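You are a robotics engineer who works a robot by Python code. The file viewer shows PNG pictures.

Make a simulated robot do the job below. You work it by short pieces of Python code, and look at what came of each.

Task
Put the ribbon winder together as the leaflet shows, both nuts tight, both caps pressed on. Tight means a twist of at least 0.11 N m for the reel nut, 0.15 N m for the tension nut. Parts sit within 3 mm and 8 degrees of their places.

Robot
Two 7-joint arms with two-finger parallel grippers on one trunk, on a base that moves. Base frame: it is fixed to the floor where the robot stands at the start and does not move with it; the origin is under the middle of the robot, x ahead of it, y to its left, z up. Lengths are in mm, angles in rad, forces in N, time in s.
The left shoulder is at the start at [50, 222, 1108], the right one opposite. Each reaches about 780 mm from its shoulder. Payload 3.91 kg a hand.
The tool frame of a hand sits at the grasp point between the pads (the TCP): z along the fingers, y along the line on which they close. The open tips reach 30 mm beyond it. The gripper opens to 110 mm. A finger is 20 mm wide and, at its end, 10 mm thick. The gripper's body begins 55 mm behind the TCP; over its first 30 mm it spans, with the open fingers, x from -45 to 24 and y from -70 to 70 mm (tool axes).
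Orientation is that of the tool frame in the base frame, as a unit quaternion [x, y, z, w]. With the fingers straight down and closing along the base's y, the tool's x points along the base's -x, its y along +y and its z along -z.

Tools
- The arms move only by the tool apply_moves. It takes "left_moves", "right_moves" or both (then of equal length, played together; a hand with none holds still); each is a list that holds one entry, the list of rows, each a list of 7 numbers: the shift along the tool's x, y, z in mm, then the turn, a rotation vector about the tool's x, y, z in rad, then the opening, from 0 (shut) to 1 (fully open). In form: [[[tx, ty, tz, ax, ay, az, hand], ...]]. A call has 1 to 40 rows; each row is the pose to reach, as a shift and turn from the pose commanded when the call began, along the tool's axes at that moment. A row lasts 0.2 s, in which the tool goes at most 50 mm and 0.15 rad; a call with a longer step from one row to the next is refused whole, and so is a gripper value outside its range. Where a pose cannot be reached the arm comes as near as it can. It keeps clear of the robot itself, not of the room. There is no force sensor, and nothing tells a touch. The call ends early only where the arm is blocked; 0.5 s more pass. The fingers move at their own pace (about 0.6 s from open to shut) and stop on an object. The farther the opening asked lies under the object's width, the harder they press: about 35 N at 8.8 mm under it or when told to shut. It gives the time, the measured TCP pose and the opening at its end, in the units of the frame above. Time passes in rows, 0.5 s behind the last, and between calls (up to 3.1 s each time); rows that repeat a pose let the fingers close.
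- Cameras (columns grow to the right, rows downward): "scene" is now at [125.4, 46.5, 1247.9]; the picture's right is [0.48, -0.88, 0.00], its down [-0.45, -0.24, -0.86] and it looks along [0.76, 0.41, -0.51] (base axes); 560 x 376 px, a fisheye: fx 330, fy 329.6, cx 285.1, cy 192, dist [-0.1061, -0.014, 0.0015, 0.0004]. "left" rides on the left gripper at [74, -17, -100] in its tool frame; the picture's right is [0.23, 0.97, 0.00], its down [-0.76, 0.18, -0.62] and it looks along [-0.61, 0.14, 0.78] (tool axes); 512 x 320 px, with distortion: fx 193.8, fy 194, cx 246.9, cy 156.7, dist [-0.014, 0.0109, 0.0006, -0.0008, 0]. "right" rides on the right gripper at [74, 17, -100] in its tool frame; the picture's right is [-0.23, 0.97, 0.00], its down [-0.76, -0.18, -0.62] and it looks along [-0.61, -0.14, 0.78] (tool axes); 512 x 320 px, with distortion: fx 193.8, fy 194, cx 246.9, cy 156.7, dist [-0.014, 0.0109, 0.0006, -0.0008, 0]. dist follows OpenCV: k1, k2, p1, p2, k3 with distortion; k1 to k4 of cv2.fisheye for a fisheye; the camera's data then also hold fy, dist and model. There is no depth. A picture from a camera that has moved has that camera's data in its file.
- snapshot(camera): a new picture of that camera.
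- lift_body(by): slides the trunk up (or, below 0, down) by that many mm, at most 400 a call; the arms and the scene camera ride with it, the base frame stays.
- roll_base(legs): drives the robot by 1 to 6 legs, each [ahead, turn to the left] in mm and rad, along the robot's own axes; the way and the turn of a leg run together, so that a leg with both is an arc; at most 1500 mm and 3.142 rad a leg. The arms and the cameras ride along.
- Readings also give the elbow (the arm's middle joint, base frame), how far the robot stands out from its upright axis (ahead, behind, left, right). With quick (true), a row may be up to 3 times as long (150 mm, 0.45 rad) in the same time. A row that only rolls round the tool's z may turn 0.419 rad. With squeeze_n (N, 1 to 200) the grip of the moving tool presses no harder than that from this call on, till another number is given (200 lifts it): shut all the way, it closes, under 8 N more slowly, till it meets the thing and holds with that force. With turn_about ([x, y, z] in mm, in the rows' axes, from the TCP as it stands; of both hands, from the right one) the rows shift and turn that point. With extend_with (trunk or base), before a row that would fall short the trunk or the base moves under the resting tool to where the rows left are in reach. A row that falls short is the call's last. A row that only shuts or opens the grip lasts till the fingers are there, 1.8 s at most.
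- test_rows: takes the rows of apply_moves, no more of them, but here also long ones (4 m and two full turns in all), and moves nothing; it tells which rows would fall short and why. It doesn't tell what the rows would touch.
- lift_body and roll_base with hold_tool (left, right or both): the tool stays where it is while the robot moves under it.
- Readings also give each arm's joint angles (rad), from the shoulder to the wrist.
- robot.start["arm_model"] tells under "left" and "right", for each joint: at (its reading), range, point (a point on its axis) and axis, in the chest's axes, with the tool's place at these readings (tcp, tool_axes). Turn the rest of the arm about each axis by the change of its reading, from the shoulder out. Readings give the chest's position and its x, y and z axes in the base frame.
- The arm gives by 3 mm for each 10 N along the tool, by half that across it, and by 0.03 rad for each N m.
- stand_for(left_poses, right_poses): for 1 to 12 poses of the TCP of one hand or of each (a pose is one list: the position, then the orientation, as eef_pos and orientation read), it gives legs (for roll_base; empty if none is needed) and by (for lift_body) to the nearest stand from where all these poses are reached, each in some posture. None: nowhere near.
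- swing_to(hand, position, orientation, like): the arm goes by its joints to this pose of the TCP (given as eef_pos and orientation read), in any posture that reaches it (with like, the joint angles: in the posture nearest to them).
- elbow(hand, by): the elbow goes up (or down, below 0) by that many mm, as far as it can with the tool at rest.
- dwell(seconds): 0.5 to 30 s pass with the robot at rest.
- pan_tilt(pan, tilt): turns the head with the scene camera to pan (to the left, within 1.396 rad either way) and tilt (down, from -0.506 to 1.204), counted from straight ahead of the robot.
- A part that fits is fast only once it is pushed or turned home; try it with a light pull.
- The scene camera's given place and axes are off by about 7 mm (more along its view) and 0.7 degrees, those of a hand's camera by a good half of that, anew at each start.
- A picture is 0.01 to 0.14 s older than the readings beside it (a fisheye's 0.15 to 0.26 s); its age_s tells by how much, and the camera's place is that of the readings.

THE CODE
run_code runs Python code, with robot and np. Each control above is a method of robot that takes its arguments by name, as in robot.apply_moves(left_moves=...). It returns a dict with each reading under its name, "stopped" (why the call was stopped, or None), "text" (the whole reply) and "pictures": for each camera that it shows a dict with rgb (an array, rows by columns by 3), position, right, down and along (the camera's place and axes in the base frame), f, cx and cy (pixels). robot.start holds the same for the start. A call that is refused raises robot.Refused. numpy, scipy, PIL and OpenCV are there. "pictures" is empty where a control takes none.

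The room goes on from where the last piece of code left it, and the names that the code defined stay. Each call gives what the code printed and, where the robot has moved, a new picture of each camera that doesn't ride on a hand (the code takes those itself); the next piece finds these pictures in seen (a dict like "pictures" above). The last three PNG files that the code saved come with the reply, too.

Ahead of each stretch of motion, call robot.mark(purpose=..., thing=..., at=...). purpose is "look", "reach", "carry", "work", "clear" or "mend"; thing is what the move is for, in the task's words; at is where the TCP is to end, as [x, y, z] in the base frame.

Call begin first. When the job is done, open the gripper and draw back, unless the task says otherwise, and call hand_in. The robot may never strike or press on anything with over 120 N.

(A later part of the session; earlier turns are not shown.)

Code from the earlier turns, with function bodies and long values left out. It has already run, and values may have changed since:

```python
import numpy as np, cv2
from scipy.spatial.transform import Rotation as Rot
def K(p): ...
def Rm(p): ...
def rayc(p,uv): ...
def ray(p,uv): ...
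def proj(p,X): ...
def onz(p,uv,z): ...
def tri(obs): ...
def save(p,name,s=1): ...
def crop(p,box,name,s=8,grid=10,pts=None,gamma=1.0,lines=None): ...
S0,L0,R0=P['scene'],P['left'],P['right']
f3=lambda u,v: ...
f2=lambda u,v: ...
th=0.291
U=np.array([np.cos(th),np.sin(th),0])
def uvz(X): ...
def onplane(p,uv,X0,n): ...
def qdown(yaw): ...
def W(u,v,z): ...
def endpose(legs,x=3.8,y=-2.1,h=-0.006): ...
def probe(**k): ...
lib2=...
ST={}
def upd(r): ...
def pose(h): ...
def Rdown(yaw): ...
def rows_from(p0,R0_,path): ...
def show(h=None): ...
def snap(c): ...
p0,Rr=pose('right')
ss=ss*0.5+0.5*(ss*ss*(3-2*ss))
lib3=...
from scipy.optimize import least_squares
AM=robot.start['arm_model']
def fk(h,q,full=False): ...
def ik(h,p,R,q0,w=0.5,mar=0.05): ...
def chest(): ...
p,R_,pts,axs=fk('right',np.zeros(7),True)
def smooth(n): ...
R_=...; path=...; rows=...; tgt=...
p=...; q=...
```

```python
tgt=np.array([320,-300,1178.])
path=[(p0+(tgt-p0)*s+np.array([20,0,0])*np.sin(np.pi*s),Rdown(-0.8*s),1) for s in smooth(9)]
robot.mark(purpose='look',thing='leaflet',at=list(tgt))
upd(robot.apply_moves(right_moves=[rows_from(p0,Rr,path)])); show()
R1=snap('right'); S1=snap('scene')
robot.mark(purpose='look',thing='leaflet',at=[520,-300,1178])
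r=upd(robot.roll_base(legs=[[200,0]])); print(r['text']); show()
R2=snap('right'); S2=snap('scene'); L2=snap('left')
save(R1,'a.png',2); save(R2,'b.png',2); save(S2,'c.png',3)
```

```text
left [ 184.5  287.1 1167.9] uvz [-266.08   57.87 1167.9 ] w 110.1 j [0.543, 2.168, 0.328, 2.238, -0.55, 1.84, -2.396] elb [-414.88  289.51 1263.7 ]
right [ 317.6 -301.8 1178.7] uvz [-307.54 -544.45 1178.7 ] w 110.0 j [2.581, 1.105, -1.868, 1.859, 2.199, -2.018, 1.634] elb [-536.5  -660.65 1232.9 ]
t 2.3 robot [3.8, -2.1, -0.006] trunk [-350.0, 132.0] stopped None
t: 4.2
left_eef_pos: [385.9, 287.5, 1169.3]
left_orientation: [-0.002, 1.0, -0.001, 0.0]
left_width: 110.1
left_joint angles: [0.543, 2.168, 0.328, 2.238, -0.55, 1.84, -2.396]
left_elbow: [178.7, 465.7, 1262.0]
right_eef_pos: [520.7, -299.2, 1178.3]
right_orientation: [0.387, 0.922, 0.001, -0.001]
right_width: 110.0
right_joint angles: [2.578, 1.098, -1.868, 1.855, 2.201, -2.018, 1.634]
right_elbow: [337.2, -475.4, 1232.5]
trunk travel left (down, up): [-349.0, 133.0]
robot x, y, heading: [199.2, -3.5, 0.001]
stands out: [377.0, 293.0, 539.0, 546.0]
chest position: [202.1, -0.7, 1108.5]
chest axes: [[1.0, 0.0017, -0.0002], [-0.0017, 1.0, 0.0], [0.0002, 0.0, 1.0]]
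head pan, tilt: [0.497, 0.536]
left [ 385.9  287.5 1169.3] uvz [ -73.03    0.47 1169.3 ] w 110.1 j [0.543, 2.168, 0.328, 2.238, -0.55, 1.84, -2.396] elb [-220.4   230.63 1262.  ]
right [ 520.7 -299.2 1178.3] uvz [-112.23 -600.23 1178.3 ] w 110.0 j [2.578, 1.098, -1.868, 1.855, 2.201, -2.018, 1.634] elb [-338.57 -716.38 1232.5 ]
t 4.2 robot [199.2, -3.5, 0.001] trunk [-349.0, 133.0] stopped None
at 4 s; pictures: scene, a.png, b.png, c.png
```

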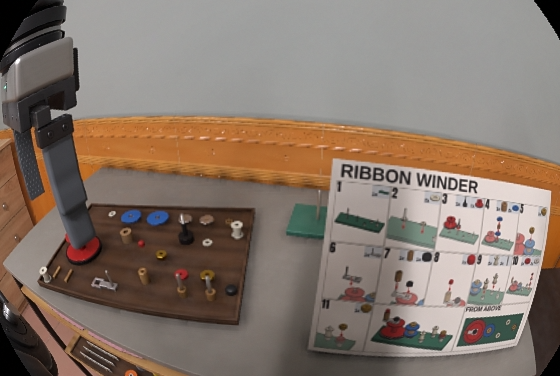

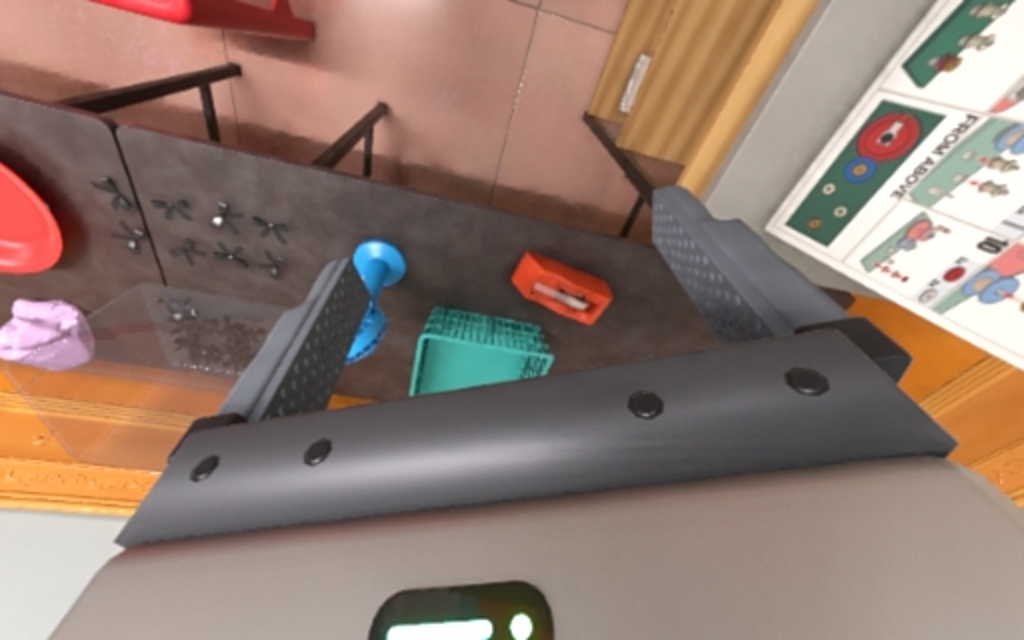

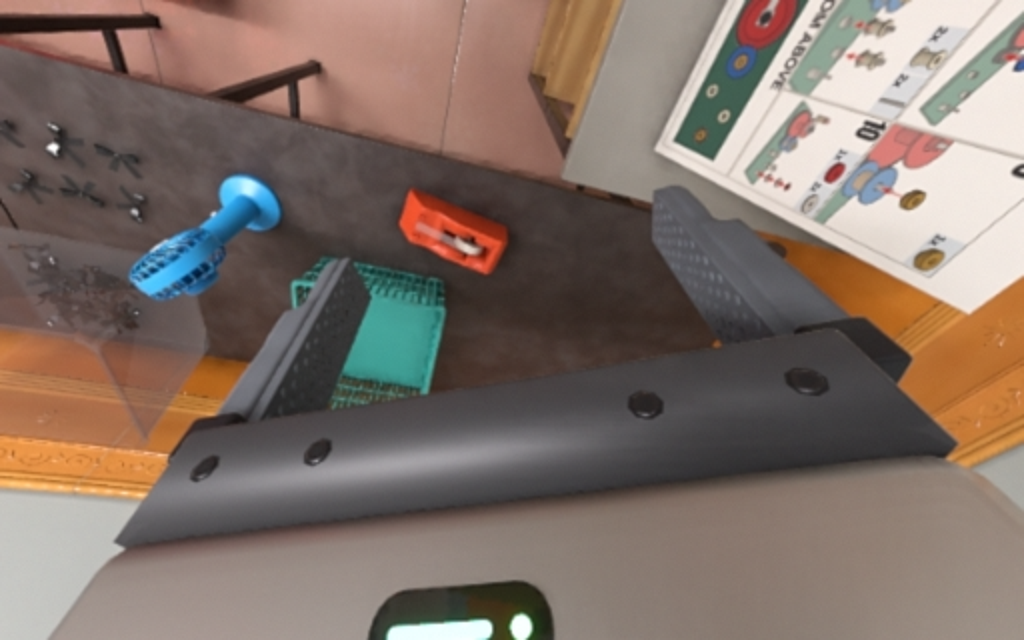

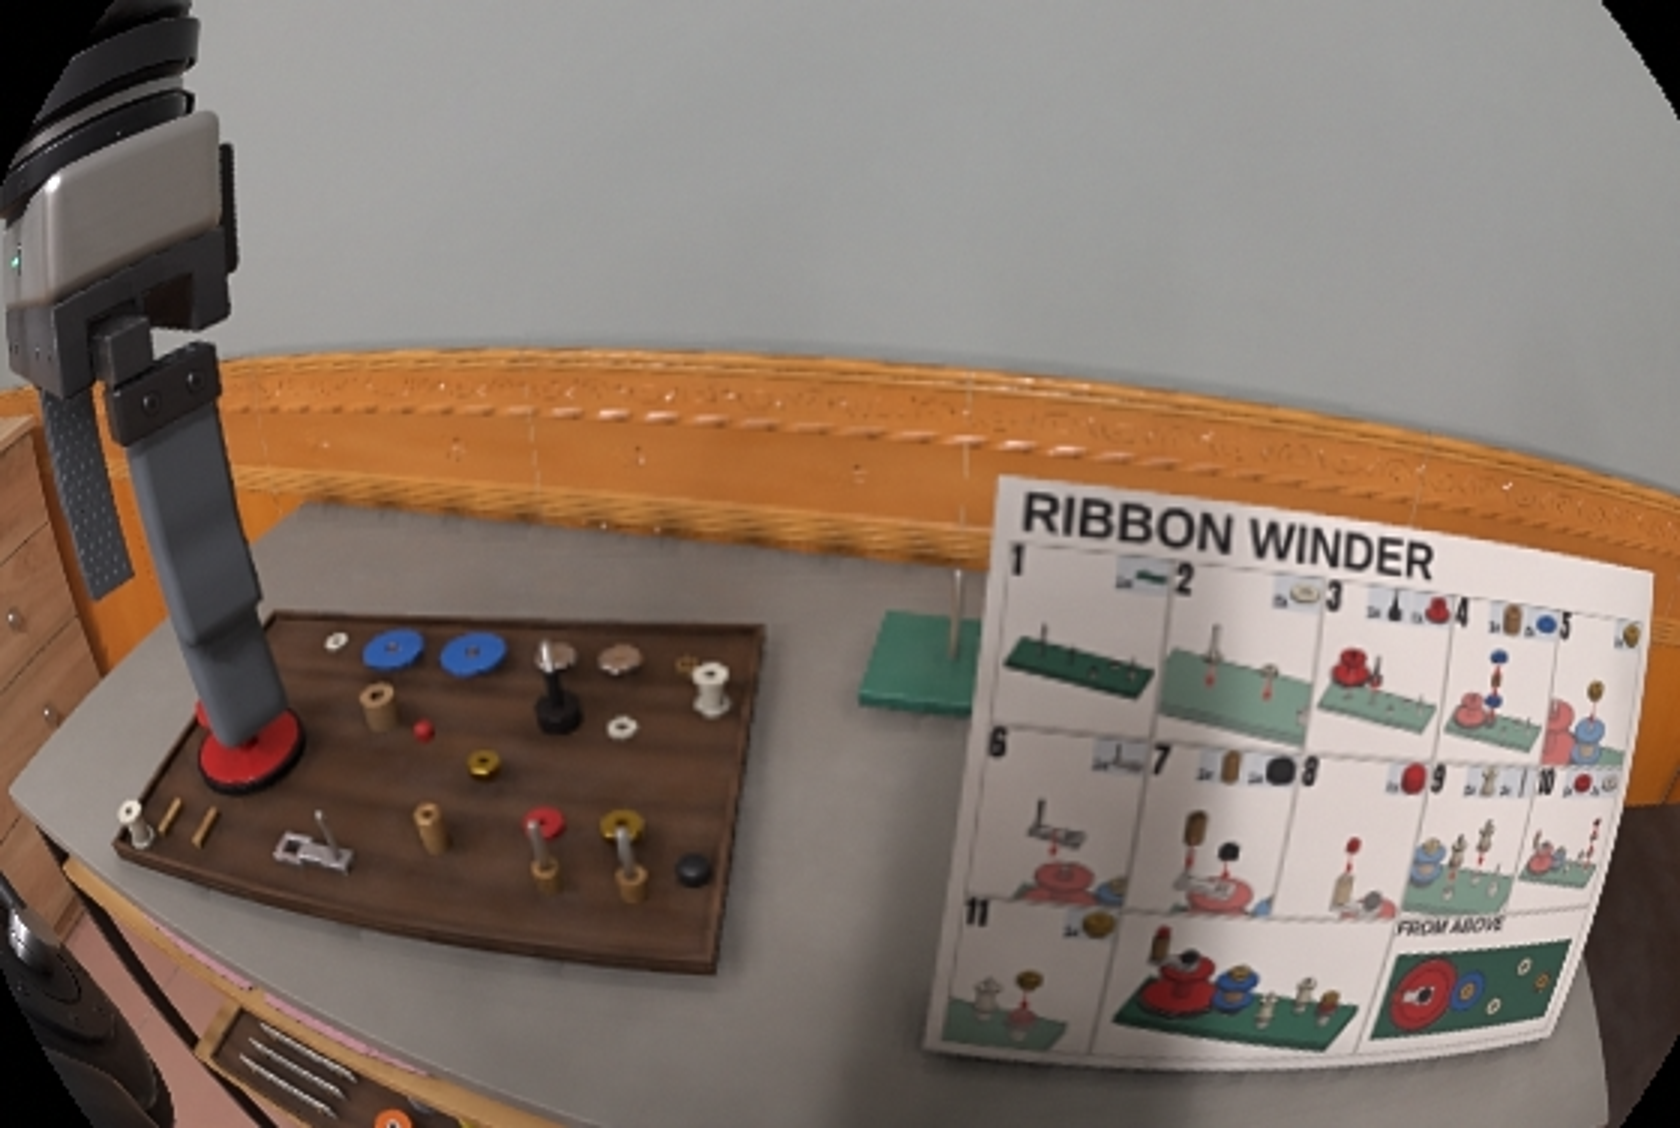

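```python
for n,(a,b) in dict(fanbase=((379,266),(250,202)),fanhead=((365,340),(172,268)),tape=((527,252),(412,190)),clip=((224,217),(62,146)),leafBR=((766,228),(655,149)),).items():
    X,e=tri([(R1,f2(*a)),(R2,f2(*b))]); print(n,uvz(X),e)
for n,(a,b) in dict(TL=((1104,368),(1000,476)),TR=((1593,460),(1652,574)),BL=((1055,822),(923,1048)),BR=((1551,842),(1550,1036)),pintop=((1041,476),(958,571)),bFL=((962,578),(860,697)),bBL=((975,518),(885,611)),washer=((766,602),(622,727)),disc=((620,550),(474,653))).items():
    X,e=tri([(S0,f3(*a)),(S2,f3(*b))]); print(n,uvz(X),e)
print(uvz(tri([(R2,f2(970,313)),(S2,f3(1652,574))])[0]))
```

```text
fanbase [-422.52 -837.15  728.67] [array([ 0.2, -0.3]), array([-0.2,  0.4])]
fanhead [-395.8  -810.55  936.58] [array([-0.5,  1.2]), array([ 0.7, -1.4])]
tape [-193.06 -759.82  720.51] [array([-0.2,  0.4]), array([ 0.2, -0.4])]
clip [-665.88 -821.27  713.47] [array([-0.4,  0.8]), array([ 0.4, -0.9])]
leafBR [  85.19 -602.79  805.56] [array([-0.7,  0.6]), array([ 0.6, -0.8])]
TL [ 239.49 -191.56 1047.47] [array([0.1, 0.1]), array([-0.1, -0.1])]
TR [ 233.28 -612.09 1047.29] [array([ 0.1, -0.1]), array([-0.2,  0.2])]
BL [  80.15 -190.63  789.49] [array([-0.1, -0. ]), array([0.1, 0. ])]
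BR [  78.76 -611.56  789.79] [array([ 0.3, -0.1]), array([-0.4,  0.1])]
pintop [ 454.06 -154.31  866.33] [array([0., 0.]), array([-0., -0.])]
bFL [386.92 -91.41 786.22] [array([0.2, 0.2]), array([-0.2, -0.2])]
bBL [500.23 -90.5  791.99] [array([-0.2, -0.2]), array([0.2, 0.2])]
washer [306.2   71.7  789.31] [array([0., 0.]), array([-0., -0.])]
disc [353.85 232.79 797.33] [array([0.1, 0.1]), array([-0.1, -0.1])]
[ 233.89 -607.88 1056.3 ]
at 4 s; pictures: none, as the robot has not moved
```

```python
LTL,LTR,LBL=W(237,-191,1048),W(235,-611,1048),W(81,-191,791)
def rect(p,x0,y0,x1,y1,s=4):
    xs=np.arange(x0,x1,1/s); ys=np.arange(y0,y1,1/s); X,Y=np.meshgrid(xs,ys)
    Pw=LTL+X.reshape(-1,1)/420*(LTR-LTL)+Y.reshape(-1,1)/297*(LBL-LTL)
    uv=proj(p,Pw).astype(np.float32)
    return cv2.remap(p['rgb'],uv[:,0].reshape(X.shape),uv[:,1].reshape(X.shape),cv2.INTER_LANCZOS4)
save(rect(S2,0,0,420,297,3.6),'a.png'); save(rect(R2,190,20,440,310,4),'b.png')
```

```text
at 4 s; pictures: a.png, b.png
```

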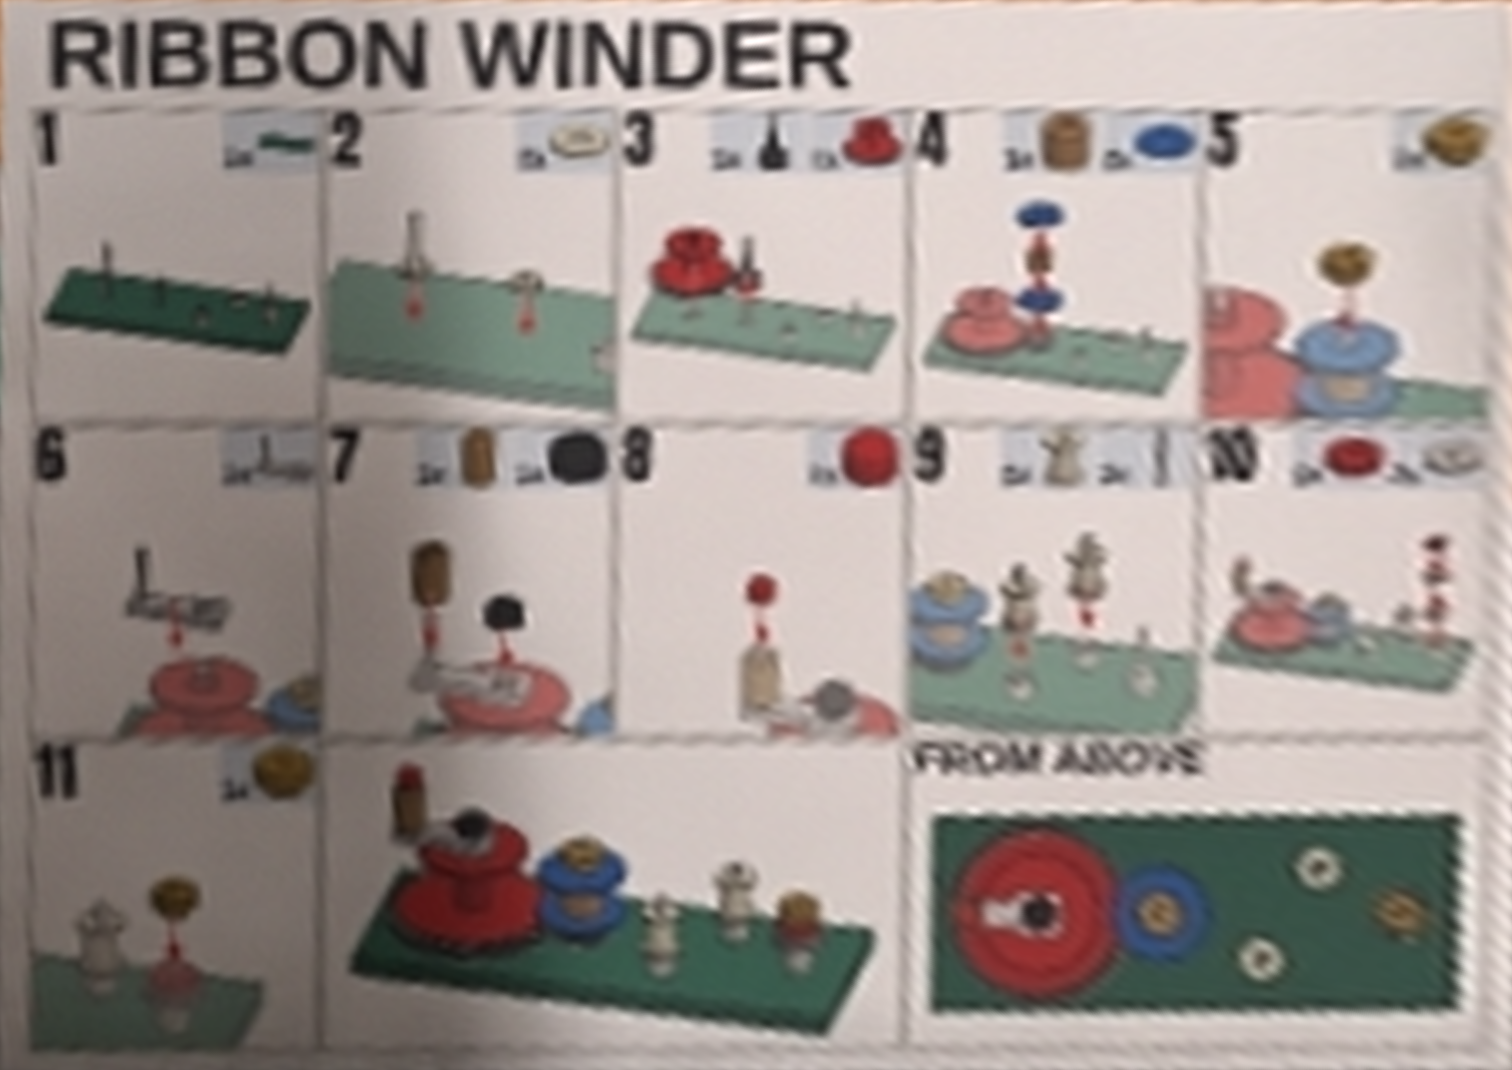

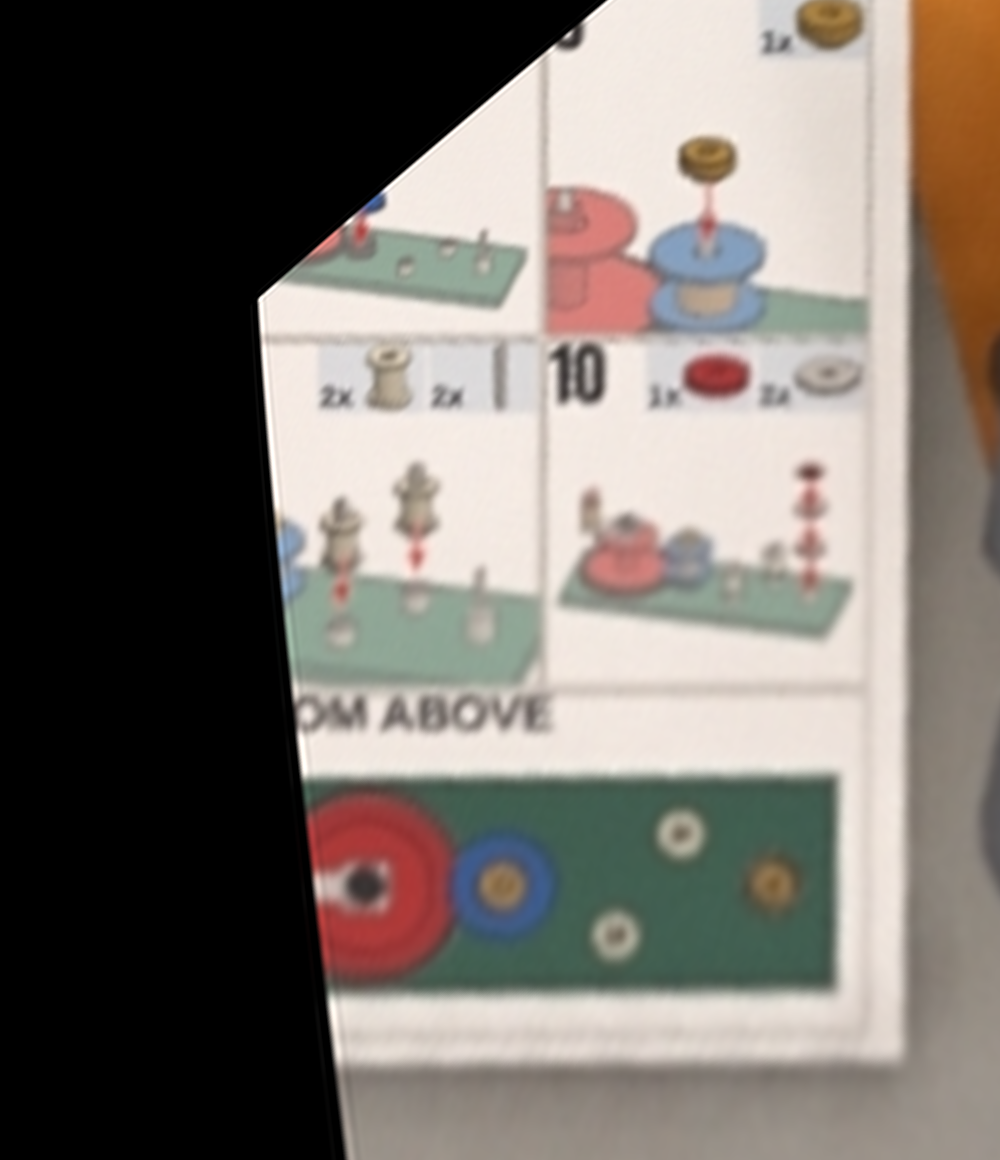

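```python
save(L2,'a.png',2); crop(L0,(100,0,300,60),'b.png',s=6,grid=0,gamma=0.6)
crop(S2,(30,195,265,330),'c.png',s=7,grid=0,gamma=0.8)
```

```text
at 4 s; pictures: a.png, b.png, c.png
```

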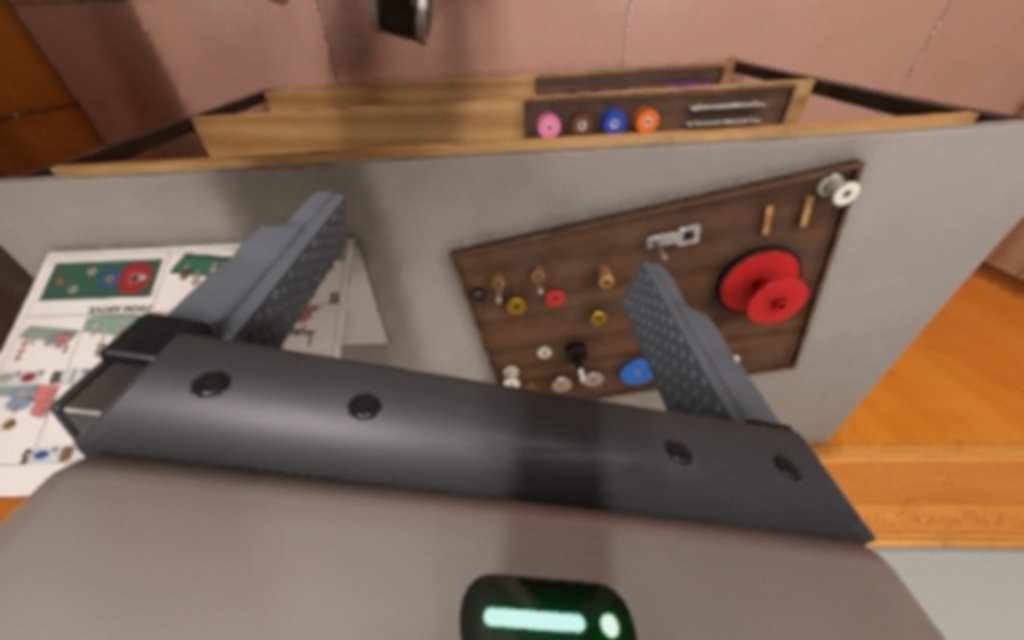

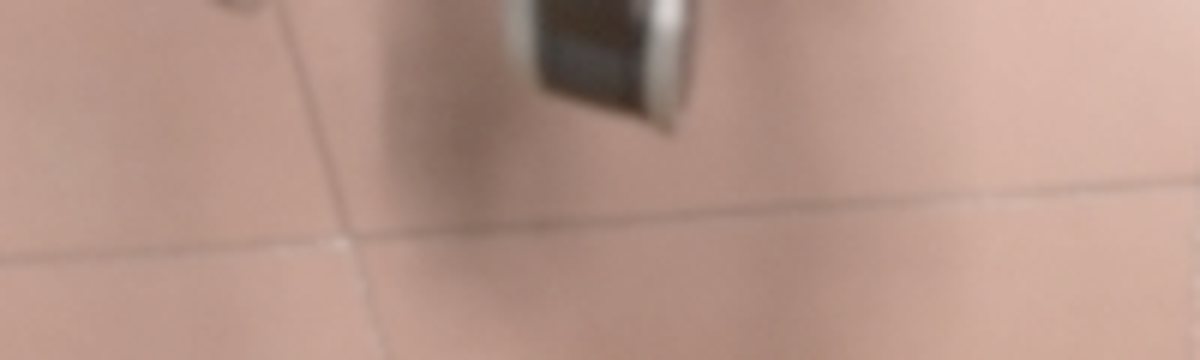

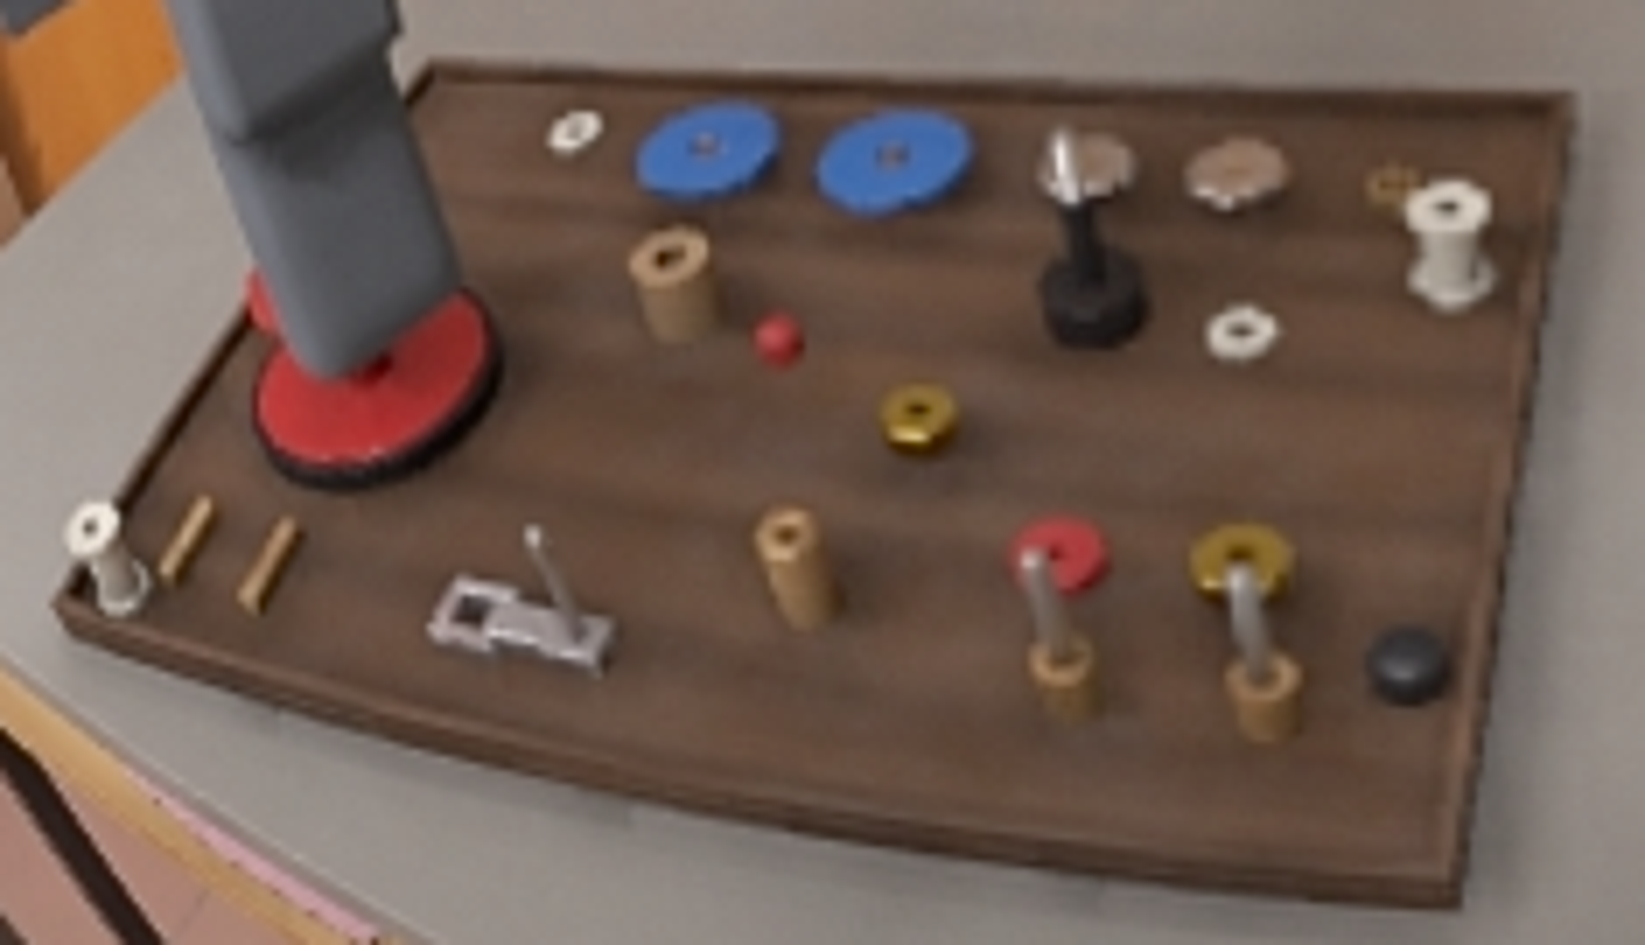

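```python
print('wedge foot',uvz(onz(L2,f2(387,343),776)),uvz(onz(L2,f2(357,240),776)))
print('tray',[uvz(onz(L2,f2(*a),790)) for a in [(452,252),(862,162),(797,366)]],[uvz(onz(S2,f3(*a),790)) for a in [(716,962),(113,850),(274,612),(767,626)]])
CAM={'right':dict(t=np.array([74,17,-100.])),'left':dict(t=np.array([74,-17,-100.]))}
for h,p in (('right',R2),('left',L2)):
    st=p['st']; Rt=Rot.from_quat(st[h+'_orientation']); 
    print(h,Rt.inv().apply(p['position']-np.array(st[h+'_eef_pos'])),Rt.inv().apply(Rm(p)))
    CAM[h]['R']=Rt.inv().apply(Rm(p)); CAM[h]['tmpl']={k:p[k] for k in ('f','fy','cx','cy','dist','model')}
def vcam(h,p,R):
    c=CAM[h]; A=R.apply(c['R']); return dict(c['tmpl'],position=np.array(p)+R.apply(c['t']),right=A[0],down=A[1],along=A[2])
def Rtool(yaw,pitch=0,roll=0):  # yaw relative to the table; pitch: fingers forward, away from the camera side
    return Rot.from_euler('z',th+yaw)*Rot.from_euler('y',-pitch)*Rot.from_quat([0,1,0,0])*Rot.from_euler('z',roll)
maskR=np.zeros((320,512),np.uint8)
cv2.fillPoly(maskR,[np.array([(55,275),(90,210),(110,208),(160,130),(175,128),(185,148),(165,204),(360,172),(326,120),(327,93),(345,93),(430,160),(455,175),(480,225),(512,250),(512,320),(25,320)])],1)
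n_=np.cross(LTR-LTL,LBL-LTL); n_/=np.linalg.norm(n_); n_*=-np.sign(n_@U)
tex=rect(S2,0,0,420,297,2)
def leafview(p,R):
    c=vcam('right',p,R); X,Y=np.meshgrid(np.arange(512),np.arange(320)); d=ray(c,np.c_[X.ravel(),Y.ravel()])
    Pw=c['position']+d*(((LTL-c['position'])@n_)/(d@n_))[:,None]
    a=(Pw-LTL)@(LTR-LTL)/np.sum((LTR-LTL)**2)*840; b=(Pw-LTL)@(LBL-LTL)/np.sum((LBL-LTL)**2)*594
    im=cv2.remap(tex,a.reshape(320,512).astype(np.float32),b.reshape(320,512).astype(np.float32),1); im[maskR>0]=60
    return im
def lpose(x,y,d,yaw,pitch,roll):
    R=Rtool(yaw,pitch,roll); c=LTL+x/420*(LTR-LTL)+y/297*(LBL-LTL)+n_*d
    return c-R.apply(CAM['right']['t']),R
A=lpose(300,255,180,0.1,0.85,0.1); B=lpose(170,160,185,0.2,0.8,0.1)
for p,R in (A,B):
    print(uvz(p),[round(float((p+R.apply([x,y,30])-LTL)@n_)) for x in(-10,10) for y in (-65,65)])
save(np.vstack([leafview(*A),leafview(*B)]),'a.png',2)
```

```text
wedge foot [ 294.81 -208.42  776.  ] [  96.99 -205.    776.  ]
tray [array([116.37, -71.24, 790.  ]), array([ 22.67, 437.98, 790.  ]), array([379.59, 511.  , 790.  ])] [array([114.5 , -64.54, 790.  ]), array([ 11.33, 440.62, 790.  ]), array([364.62, 508.9 , 790.  ]), array([460.43,   3.07, 790.  ])]
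right [ 72.91  18.3  -99.89] [[-0.23  0.97 -0.  ]
 [-0.76 -0.18 -0.62]
 [-0.61 -0.14  0.78]]
left [ 75.07 -18.   -98.96] [[ 0.23  0.97 -0.  ]
 [-0.76  0.18 -0.62]
 [-0.61  0.14  0.78]]
[  72.18 -502.21  908.79] [31, 41, 35, 44]
[ 118.26 -359.86  987.47] [28, 48, 33, 53]
at 4 s; pictures: a.png
```

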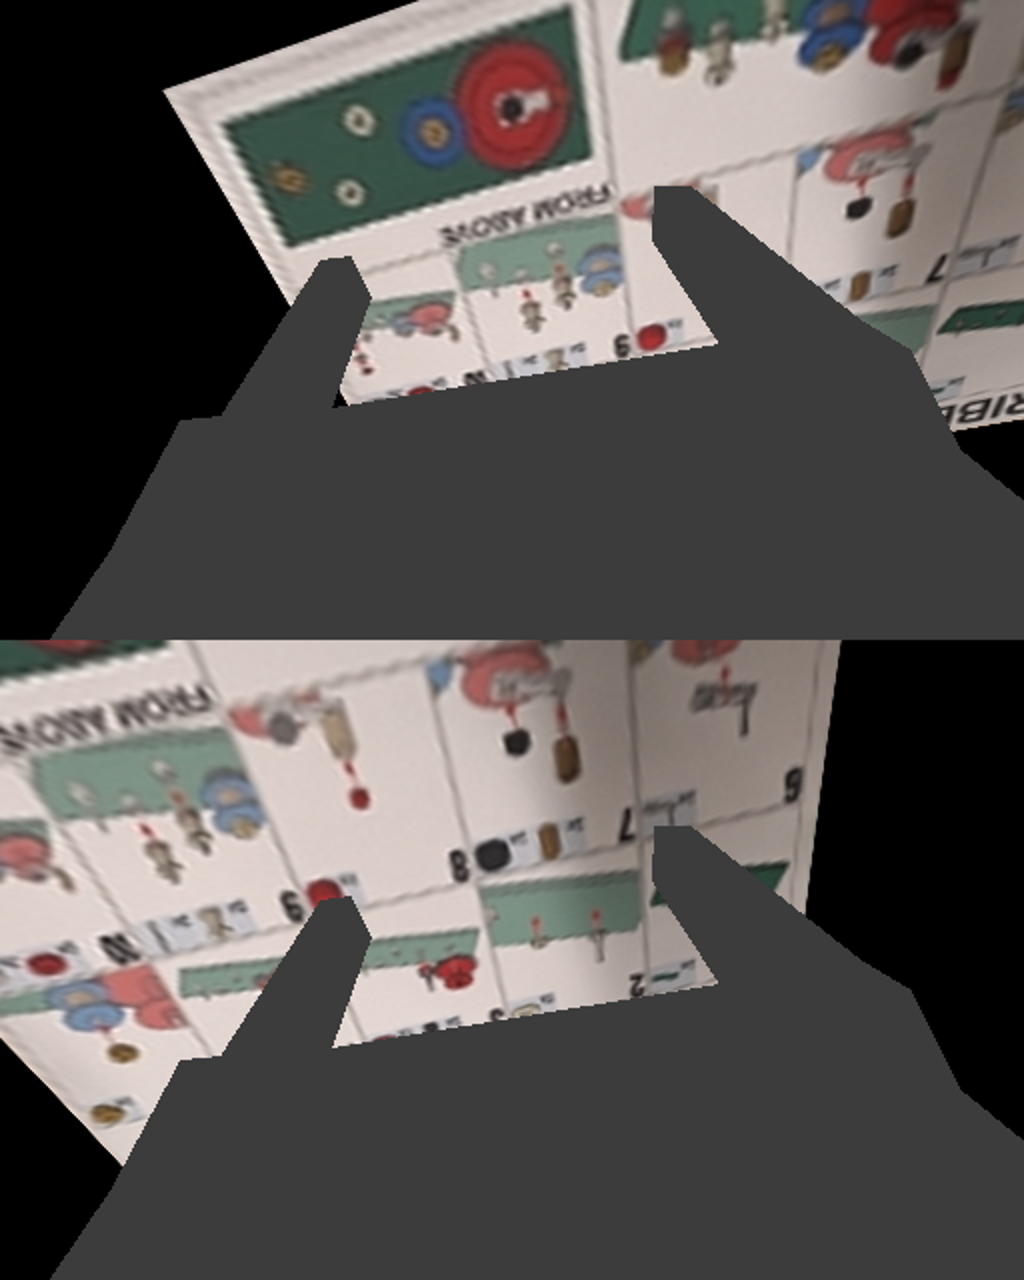

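```python
lib4=r'''
from scipy.interpolate import PchipInterpolator
CMD={}
def cmd_sync(h):
    p,R=pose(h); CMD[h]=[p,R,CMD[h][2] if h in CMD else 1.0]
def plan(h,wps,v=45,w=0.13,ease=True,rc=25,start=None,n=None,vend=None):
    """wps: list of (pos,Rot,grip); rounded polyline, eased timing"""
    p0,R0_,g0=start or CMD[h]
    Ps=[np.array(p0,float)]; Rs=[R0_]; Gs=[g0]
    for p,R,g in wps:
        Ps.append(np.array(p,float) if p is not None else Ps[-1]); Rs.append(R if R is not None else Rs[-1]); Gs.append(g if g is not None else Gs[-1])
    rv=np.array([(R*R0_.inv()).as_rotvec() for R in Rs])
    seg=[max(np.linalg.norm(Ps[i+1]-Ps[i])/v,(Rs[i+1]*Rs[i].inv()).magnitude()/w,1e-3) for i in range(len(wps))]
    T=np.r_[0,np.cumsum(seg)]; X=np.c_[np.array(Ps),rv,Gs]
    def at(t):
        for i in range(1,len(T)-1):
            a=min(rc/v,seg[i-1]*.5,seg[i]*.5)
            if abs(t-T[i])<a:
                s=(t-T[i]+a)/(2*a); A=X[i]+(X[i-1]-X[i])*a/seg[i-1]; B=X[i]+(X[i+1]-X[i])*a/seg[i]
                return (1-s)**2*A+2*s*(1-s)*X[i]+s*s*B
        return np.array([np.interp(t,T,X[:,k]) for k in range(7)])
    N=n or max(1,int(np.ceil(T[-1]+(1.2 if ease and T[-1]>1 else 0))))
    while True:
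        if ease and N>=3:
            d=np.ones(N); d[0]=0.55; d[-1]=0.4
            if N>5: d[-2]=0.8
        else: d=np.ones(N)
        ts=np.cumsum(d)/d.sum()*T[-1]
        path=[]; 
        for t in ts:
            x=at(t); path.append((x[:3],Rot.from_rotvec(x[3:6])*R0_,float(np.clip(x[6],0,1))))
        pp=[(p0,R0_,g0)]+path
        ok=all(np.linalg.norm(pp[i+1][0]-pp[i][0])<49.5 and (pp[i+1][1]*pp[i][1].inv()).magnitude()<max(0.148,w*1.1) for i in range(N))
        if ok: return path
        N+=1
def test(h,path):
    return robot.test_rows(**{h+'_moves':[rows_from(CMD[h][0],CMD[h][1],path)]})['text']
def run(h,path,**k):
    r=upd(robot.apply_moves(**{h+'_moves':[rows_from(CMD[h][0],CMD[h][1],path)]},**k))
    CMD[h]=list(path[-1])
    p,R=pose(h)
    print(h,len(path),'rows t',ST['t'],'uvz',uvz(p),'err',p-CMD[h][0],'rot',(R*CMD[h][1].inv()).as_rotvec()*1000,'w',ST[h+'_width'],'j',np.array(ST[h+'_joint angles']))
    if r['stopped']: print('STOPPED',r['stopped'],r['text'])
    return r
def go(h,wps,purpose=None,thing=None,sq=None,**k):
    path=plan(h,wps,**k)
    t=test(h,path)
    if 'every row' not in t: raise Exception(t)
    if purpose: robot.mark(purpose=purpose,thing=thing,at=[float(x) for x in path[-1][0]])
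    return run(h,path,**({'squeeze_n':sq} if sq else {}))
def simq(h,path,q=None):
    q=np.array(ST[h+'_joint angles']) if q is None else q; c,A=chest(); out=[]
    for p,R,g in path:
        q,e=ik(h,A.T@(p-c),A.T@R.as_matrix(),q,mar=0.0); out.append((q,e,uvz(c+A@fk(h,q,True)[2][3])))
    return out
'''
open('lib4.py','w').write(lib4); exec(lib4)
cmd_sync('right'); cmd_sync('left')
A=lpose(265,280,180,0.0,0.8,-0.15); B=lpose(300,185,180,0.0,0.8,-0.15)
save(np.vstack([leafview(*A),leafview(*B)]),'a.png',2)
for p,R in (A,B):
    print(uvz(p),[round(float((p+R.apply([x,y,30])-LTL)@n_)) for x in(-10,10) for y in (-65,65)])
path=plan('right',[(W(-10,-520,1010),Rtool(-0.35,0.45,-0.1),1),(*A,1)]); print(len(path),test('right',path))
for o in simq('right',path)[::2]: print(o)
```

```text
[  59.28 -461.02  883.75] [32, 37, 36, 41]
[ 109.01 -496.02  965.96] [32, 37, 36, 41]
13 every row is in reach
(array([ 2.56,  1.1 , -1.87,  1.91,  2.17, -1.96,  1.6 ]), np.float64(9.590187835080656e-05), array([-335.35, -721.2 , 1232.4 ]))
(array([ 2.47,  1.08, -1.87,  2.06,  2.02, -1.78,  1.48]), np.float64(0.00017138181342208407), array([-322.67, -722.63, 1227.27]))
(array([ 2.38,  1.05, -1.9 ,  2.19,  1.84, -1.6 ,  1.39]), np.float64(0.00018449685379439443), array([-304.52, -722.23, 1222.98]))
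(array([ 2.27,  0.99, -1.94,  2.28,  1.61, -1.42,  1.32]), np.float64(0.00021922111091615435), array([-279.89, -719.53, 1217.39]))
(array([ 2.11,  0.92, -2.02,  2.34,  1.26, -1.24,  1.35]), np.float64(0.00044783236932205715), array([-247.28, -715.18, 1201.92]))
(array([ 1.89,  0.82, -2.09,  2.33,  0.77, -1.1 ,  1.45]), np.float64(0.0005797800549985813), array([-207.47, -707.37, 1165.59]))
(array([ 1.74,  0.76, -2.13,  2.26,  0.48, -1.04,  1.5 ]), np.float64(0.00021832916767398233), array([-186.42, -699.84, 1135.88]))
at 4 s; pictures: scene, a.png
```

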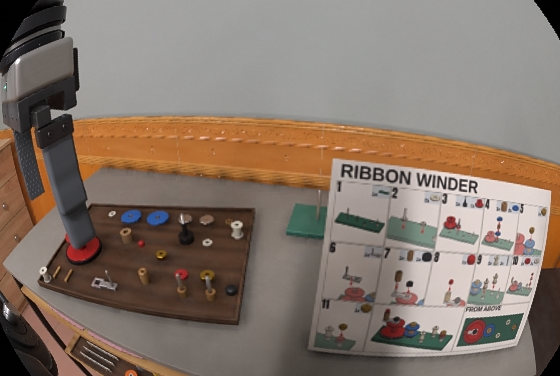

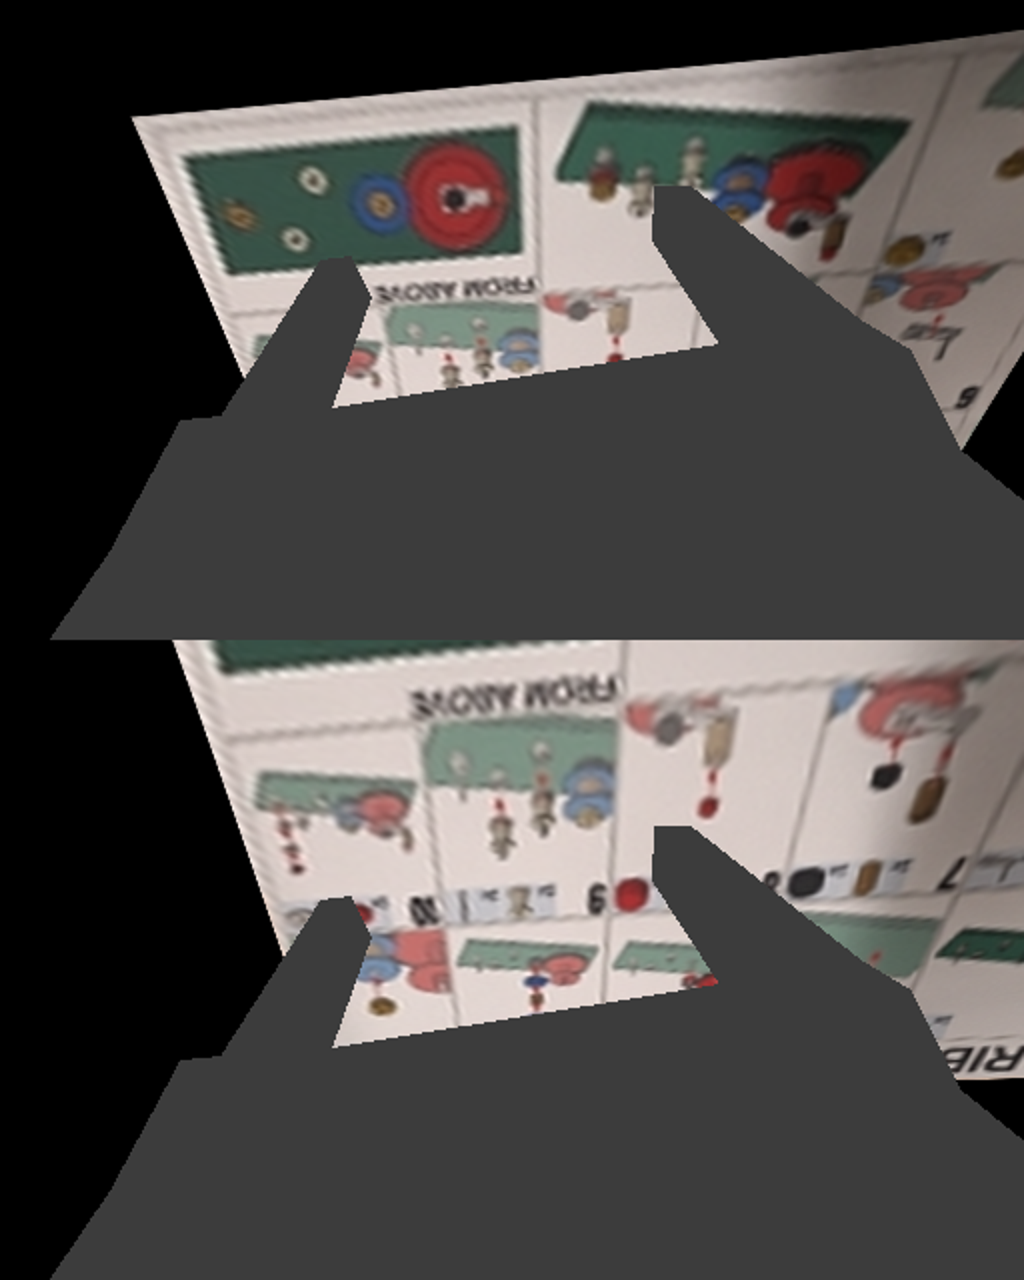

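```python
A=lpose(245,258,180,0.0,0.8,-0.15); B=lpose(335,152,180,0.0,0.8,-0.15)
go('right',[(W(-10,-510,1020),Rtool(-0.35,0.45,-0.1),1),(*A,1)],'look','leaflet',rc=80)
R3=snap('right')
go('right',[(*B,1)],'look','leaflet')
R4=snap('right')
save(np.rot90(R3['rgb'][:215],2).copy(),'a.png',3.5); save(np.rot90(R4['rgb'][:215],2).copy(),'b.png',3.5)
```

```text
right 13 rows t 7.3 uvz [  71.2  -440.55  903.1 ] err [0.12 0.53 0.31] rot [0.4  1.2  1.35] w 110.0 j [ 1.8   0.68 -2.11  2.24  0.58 -1.05  1.52]
right 5 rows t 8.9 uvz [ 126.03 -533.17  994.4 ] err [ 0.47 -2.11 -0.11] rot [4.   2.   2.91] w 110.0 j [ 2.1   0.84 -2.15  2.01  1.07 -0.78  1.  ]
at 9 s; pictures: scene, a.png, b.png
```

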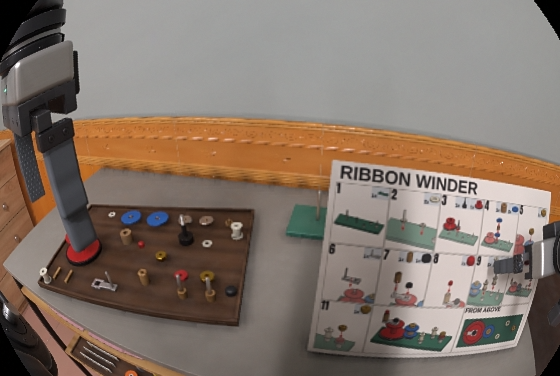

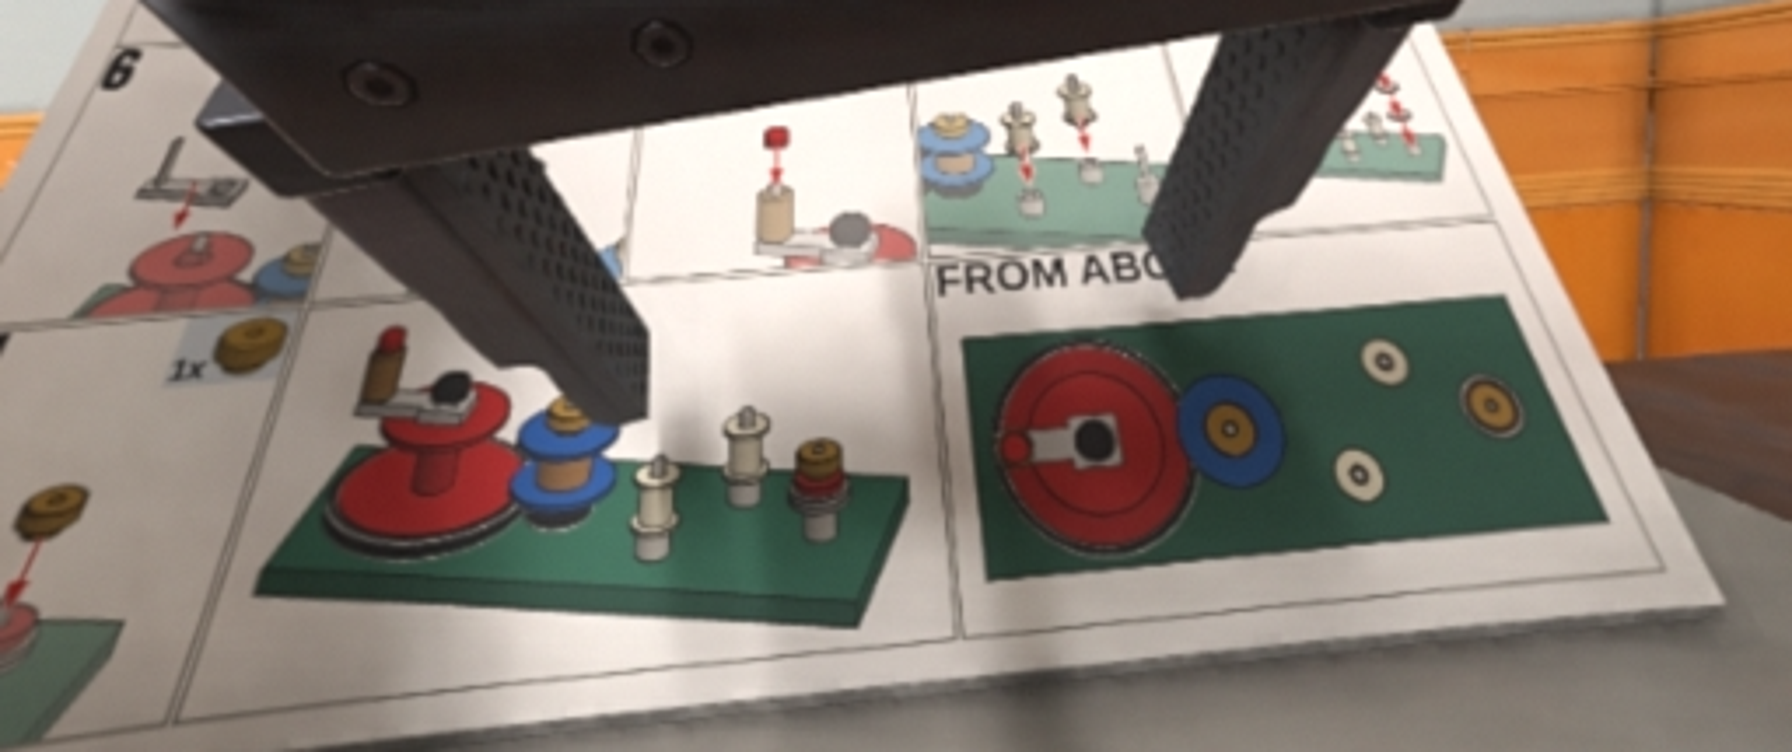

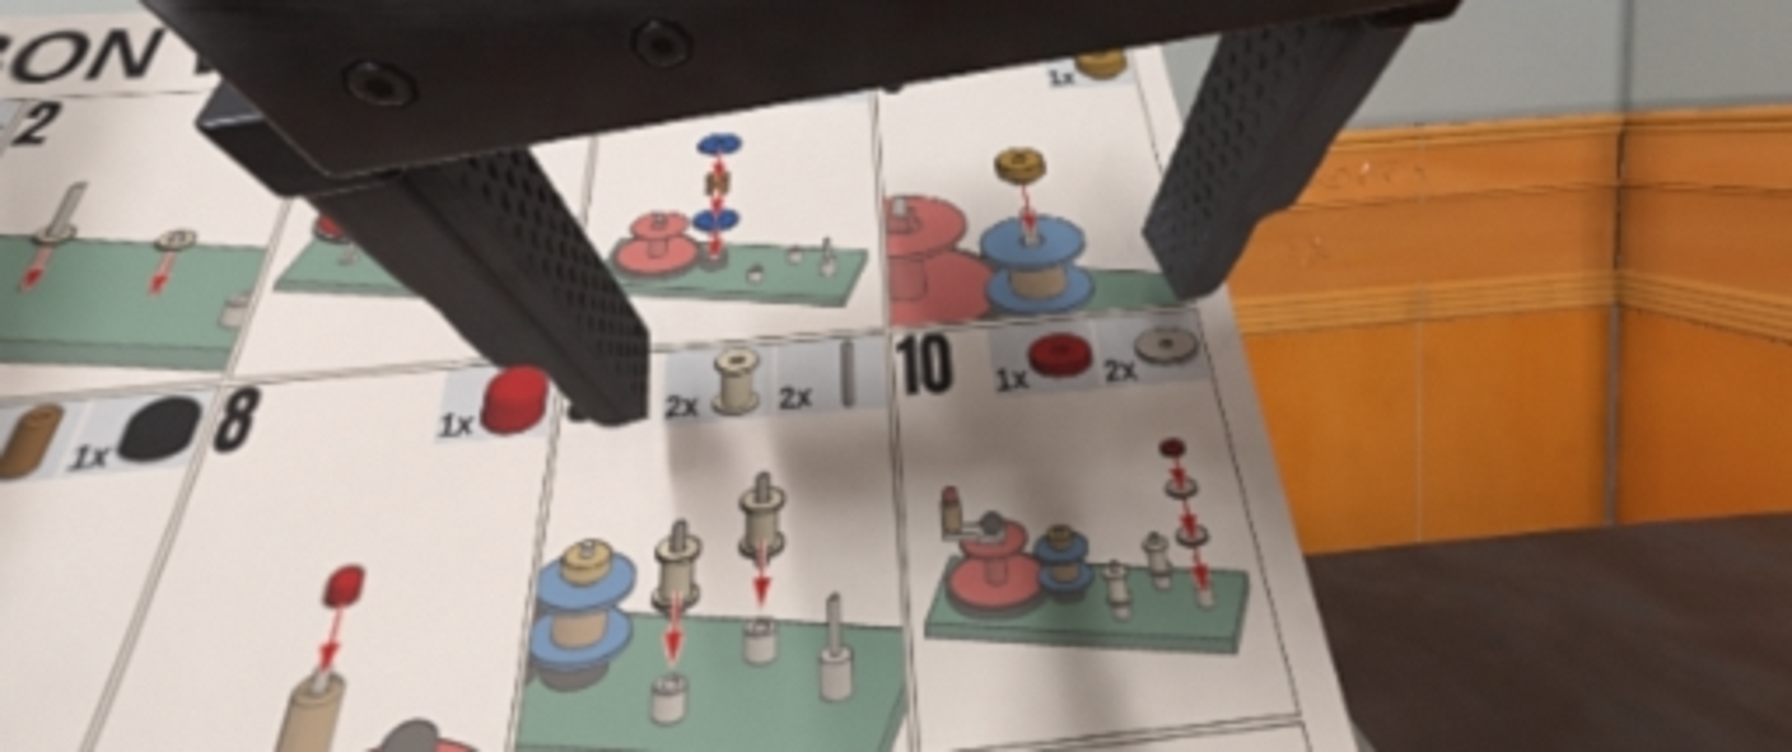

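```python
fr=lambda u,v:(511-((u+.5)/3.5-.5),214-((v+.5)/3.5-.5))
def homrect(p,quad,w,h,s,mx=10):
    d=rayc(p,quad); n=(d[:,:2]/d[:,2:]).astype(np.float32)
    H=cv2.getPerspectiveTransform(np.float32([[0,0],[w,0],[w,h],[0,h]]),n)
    X,Y=np.meshgrid(np.arange(-mx,w+mx,1/s),np.arange(-mx,h+mx,1/s))
    q=np.c_[X.ravel(),Y.ravel(),np.ones(X.size)]@H.T; q/=q[:,2:]
    uv=proj(p,p['position']+q@Rm(p)).astype(np.float32)
    return cv2.remap(p['rgb'],uv[:,0].reshape(X.shape),uv[:,1].reshape(X.shape),cv2.INTER_LANCZOS4)
save(homrect(R3,[fr(962,340),fr(1505,294),fr(1610,521),fr(987,581)],300,110,5),'a.png')
save(np.hstack([rect(R3,0,195,260,297,6)]),'b.png')
save(np.hstack([rect(R4,250,25,420,210,6),rect(R2,340,25,430,210,6)]),'c.png')
```

```text
at 9 s; pictures: a.png, b.png, c.png
```

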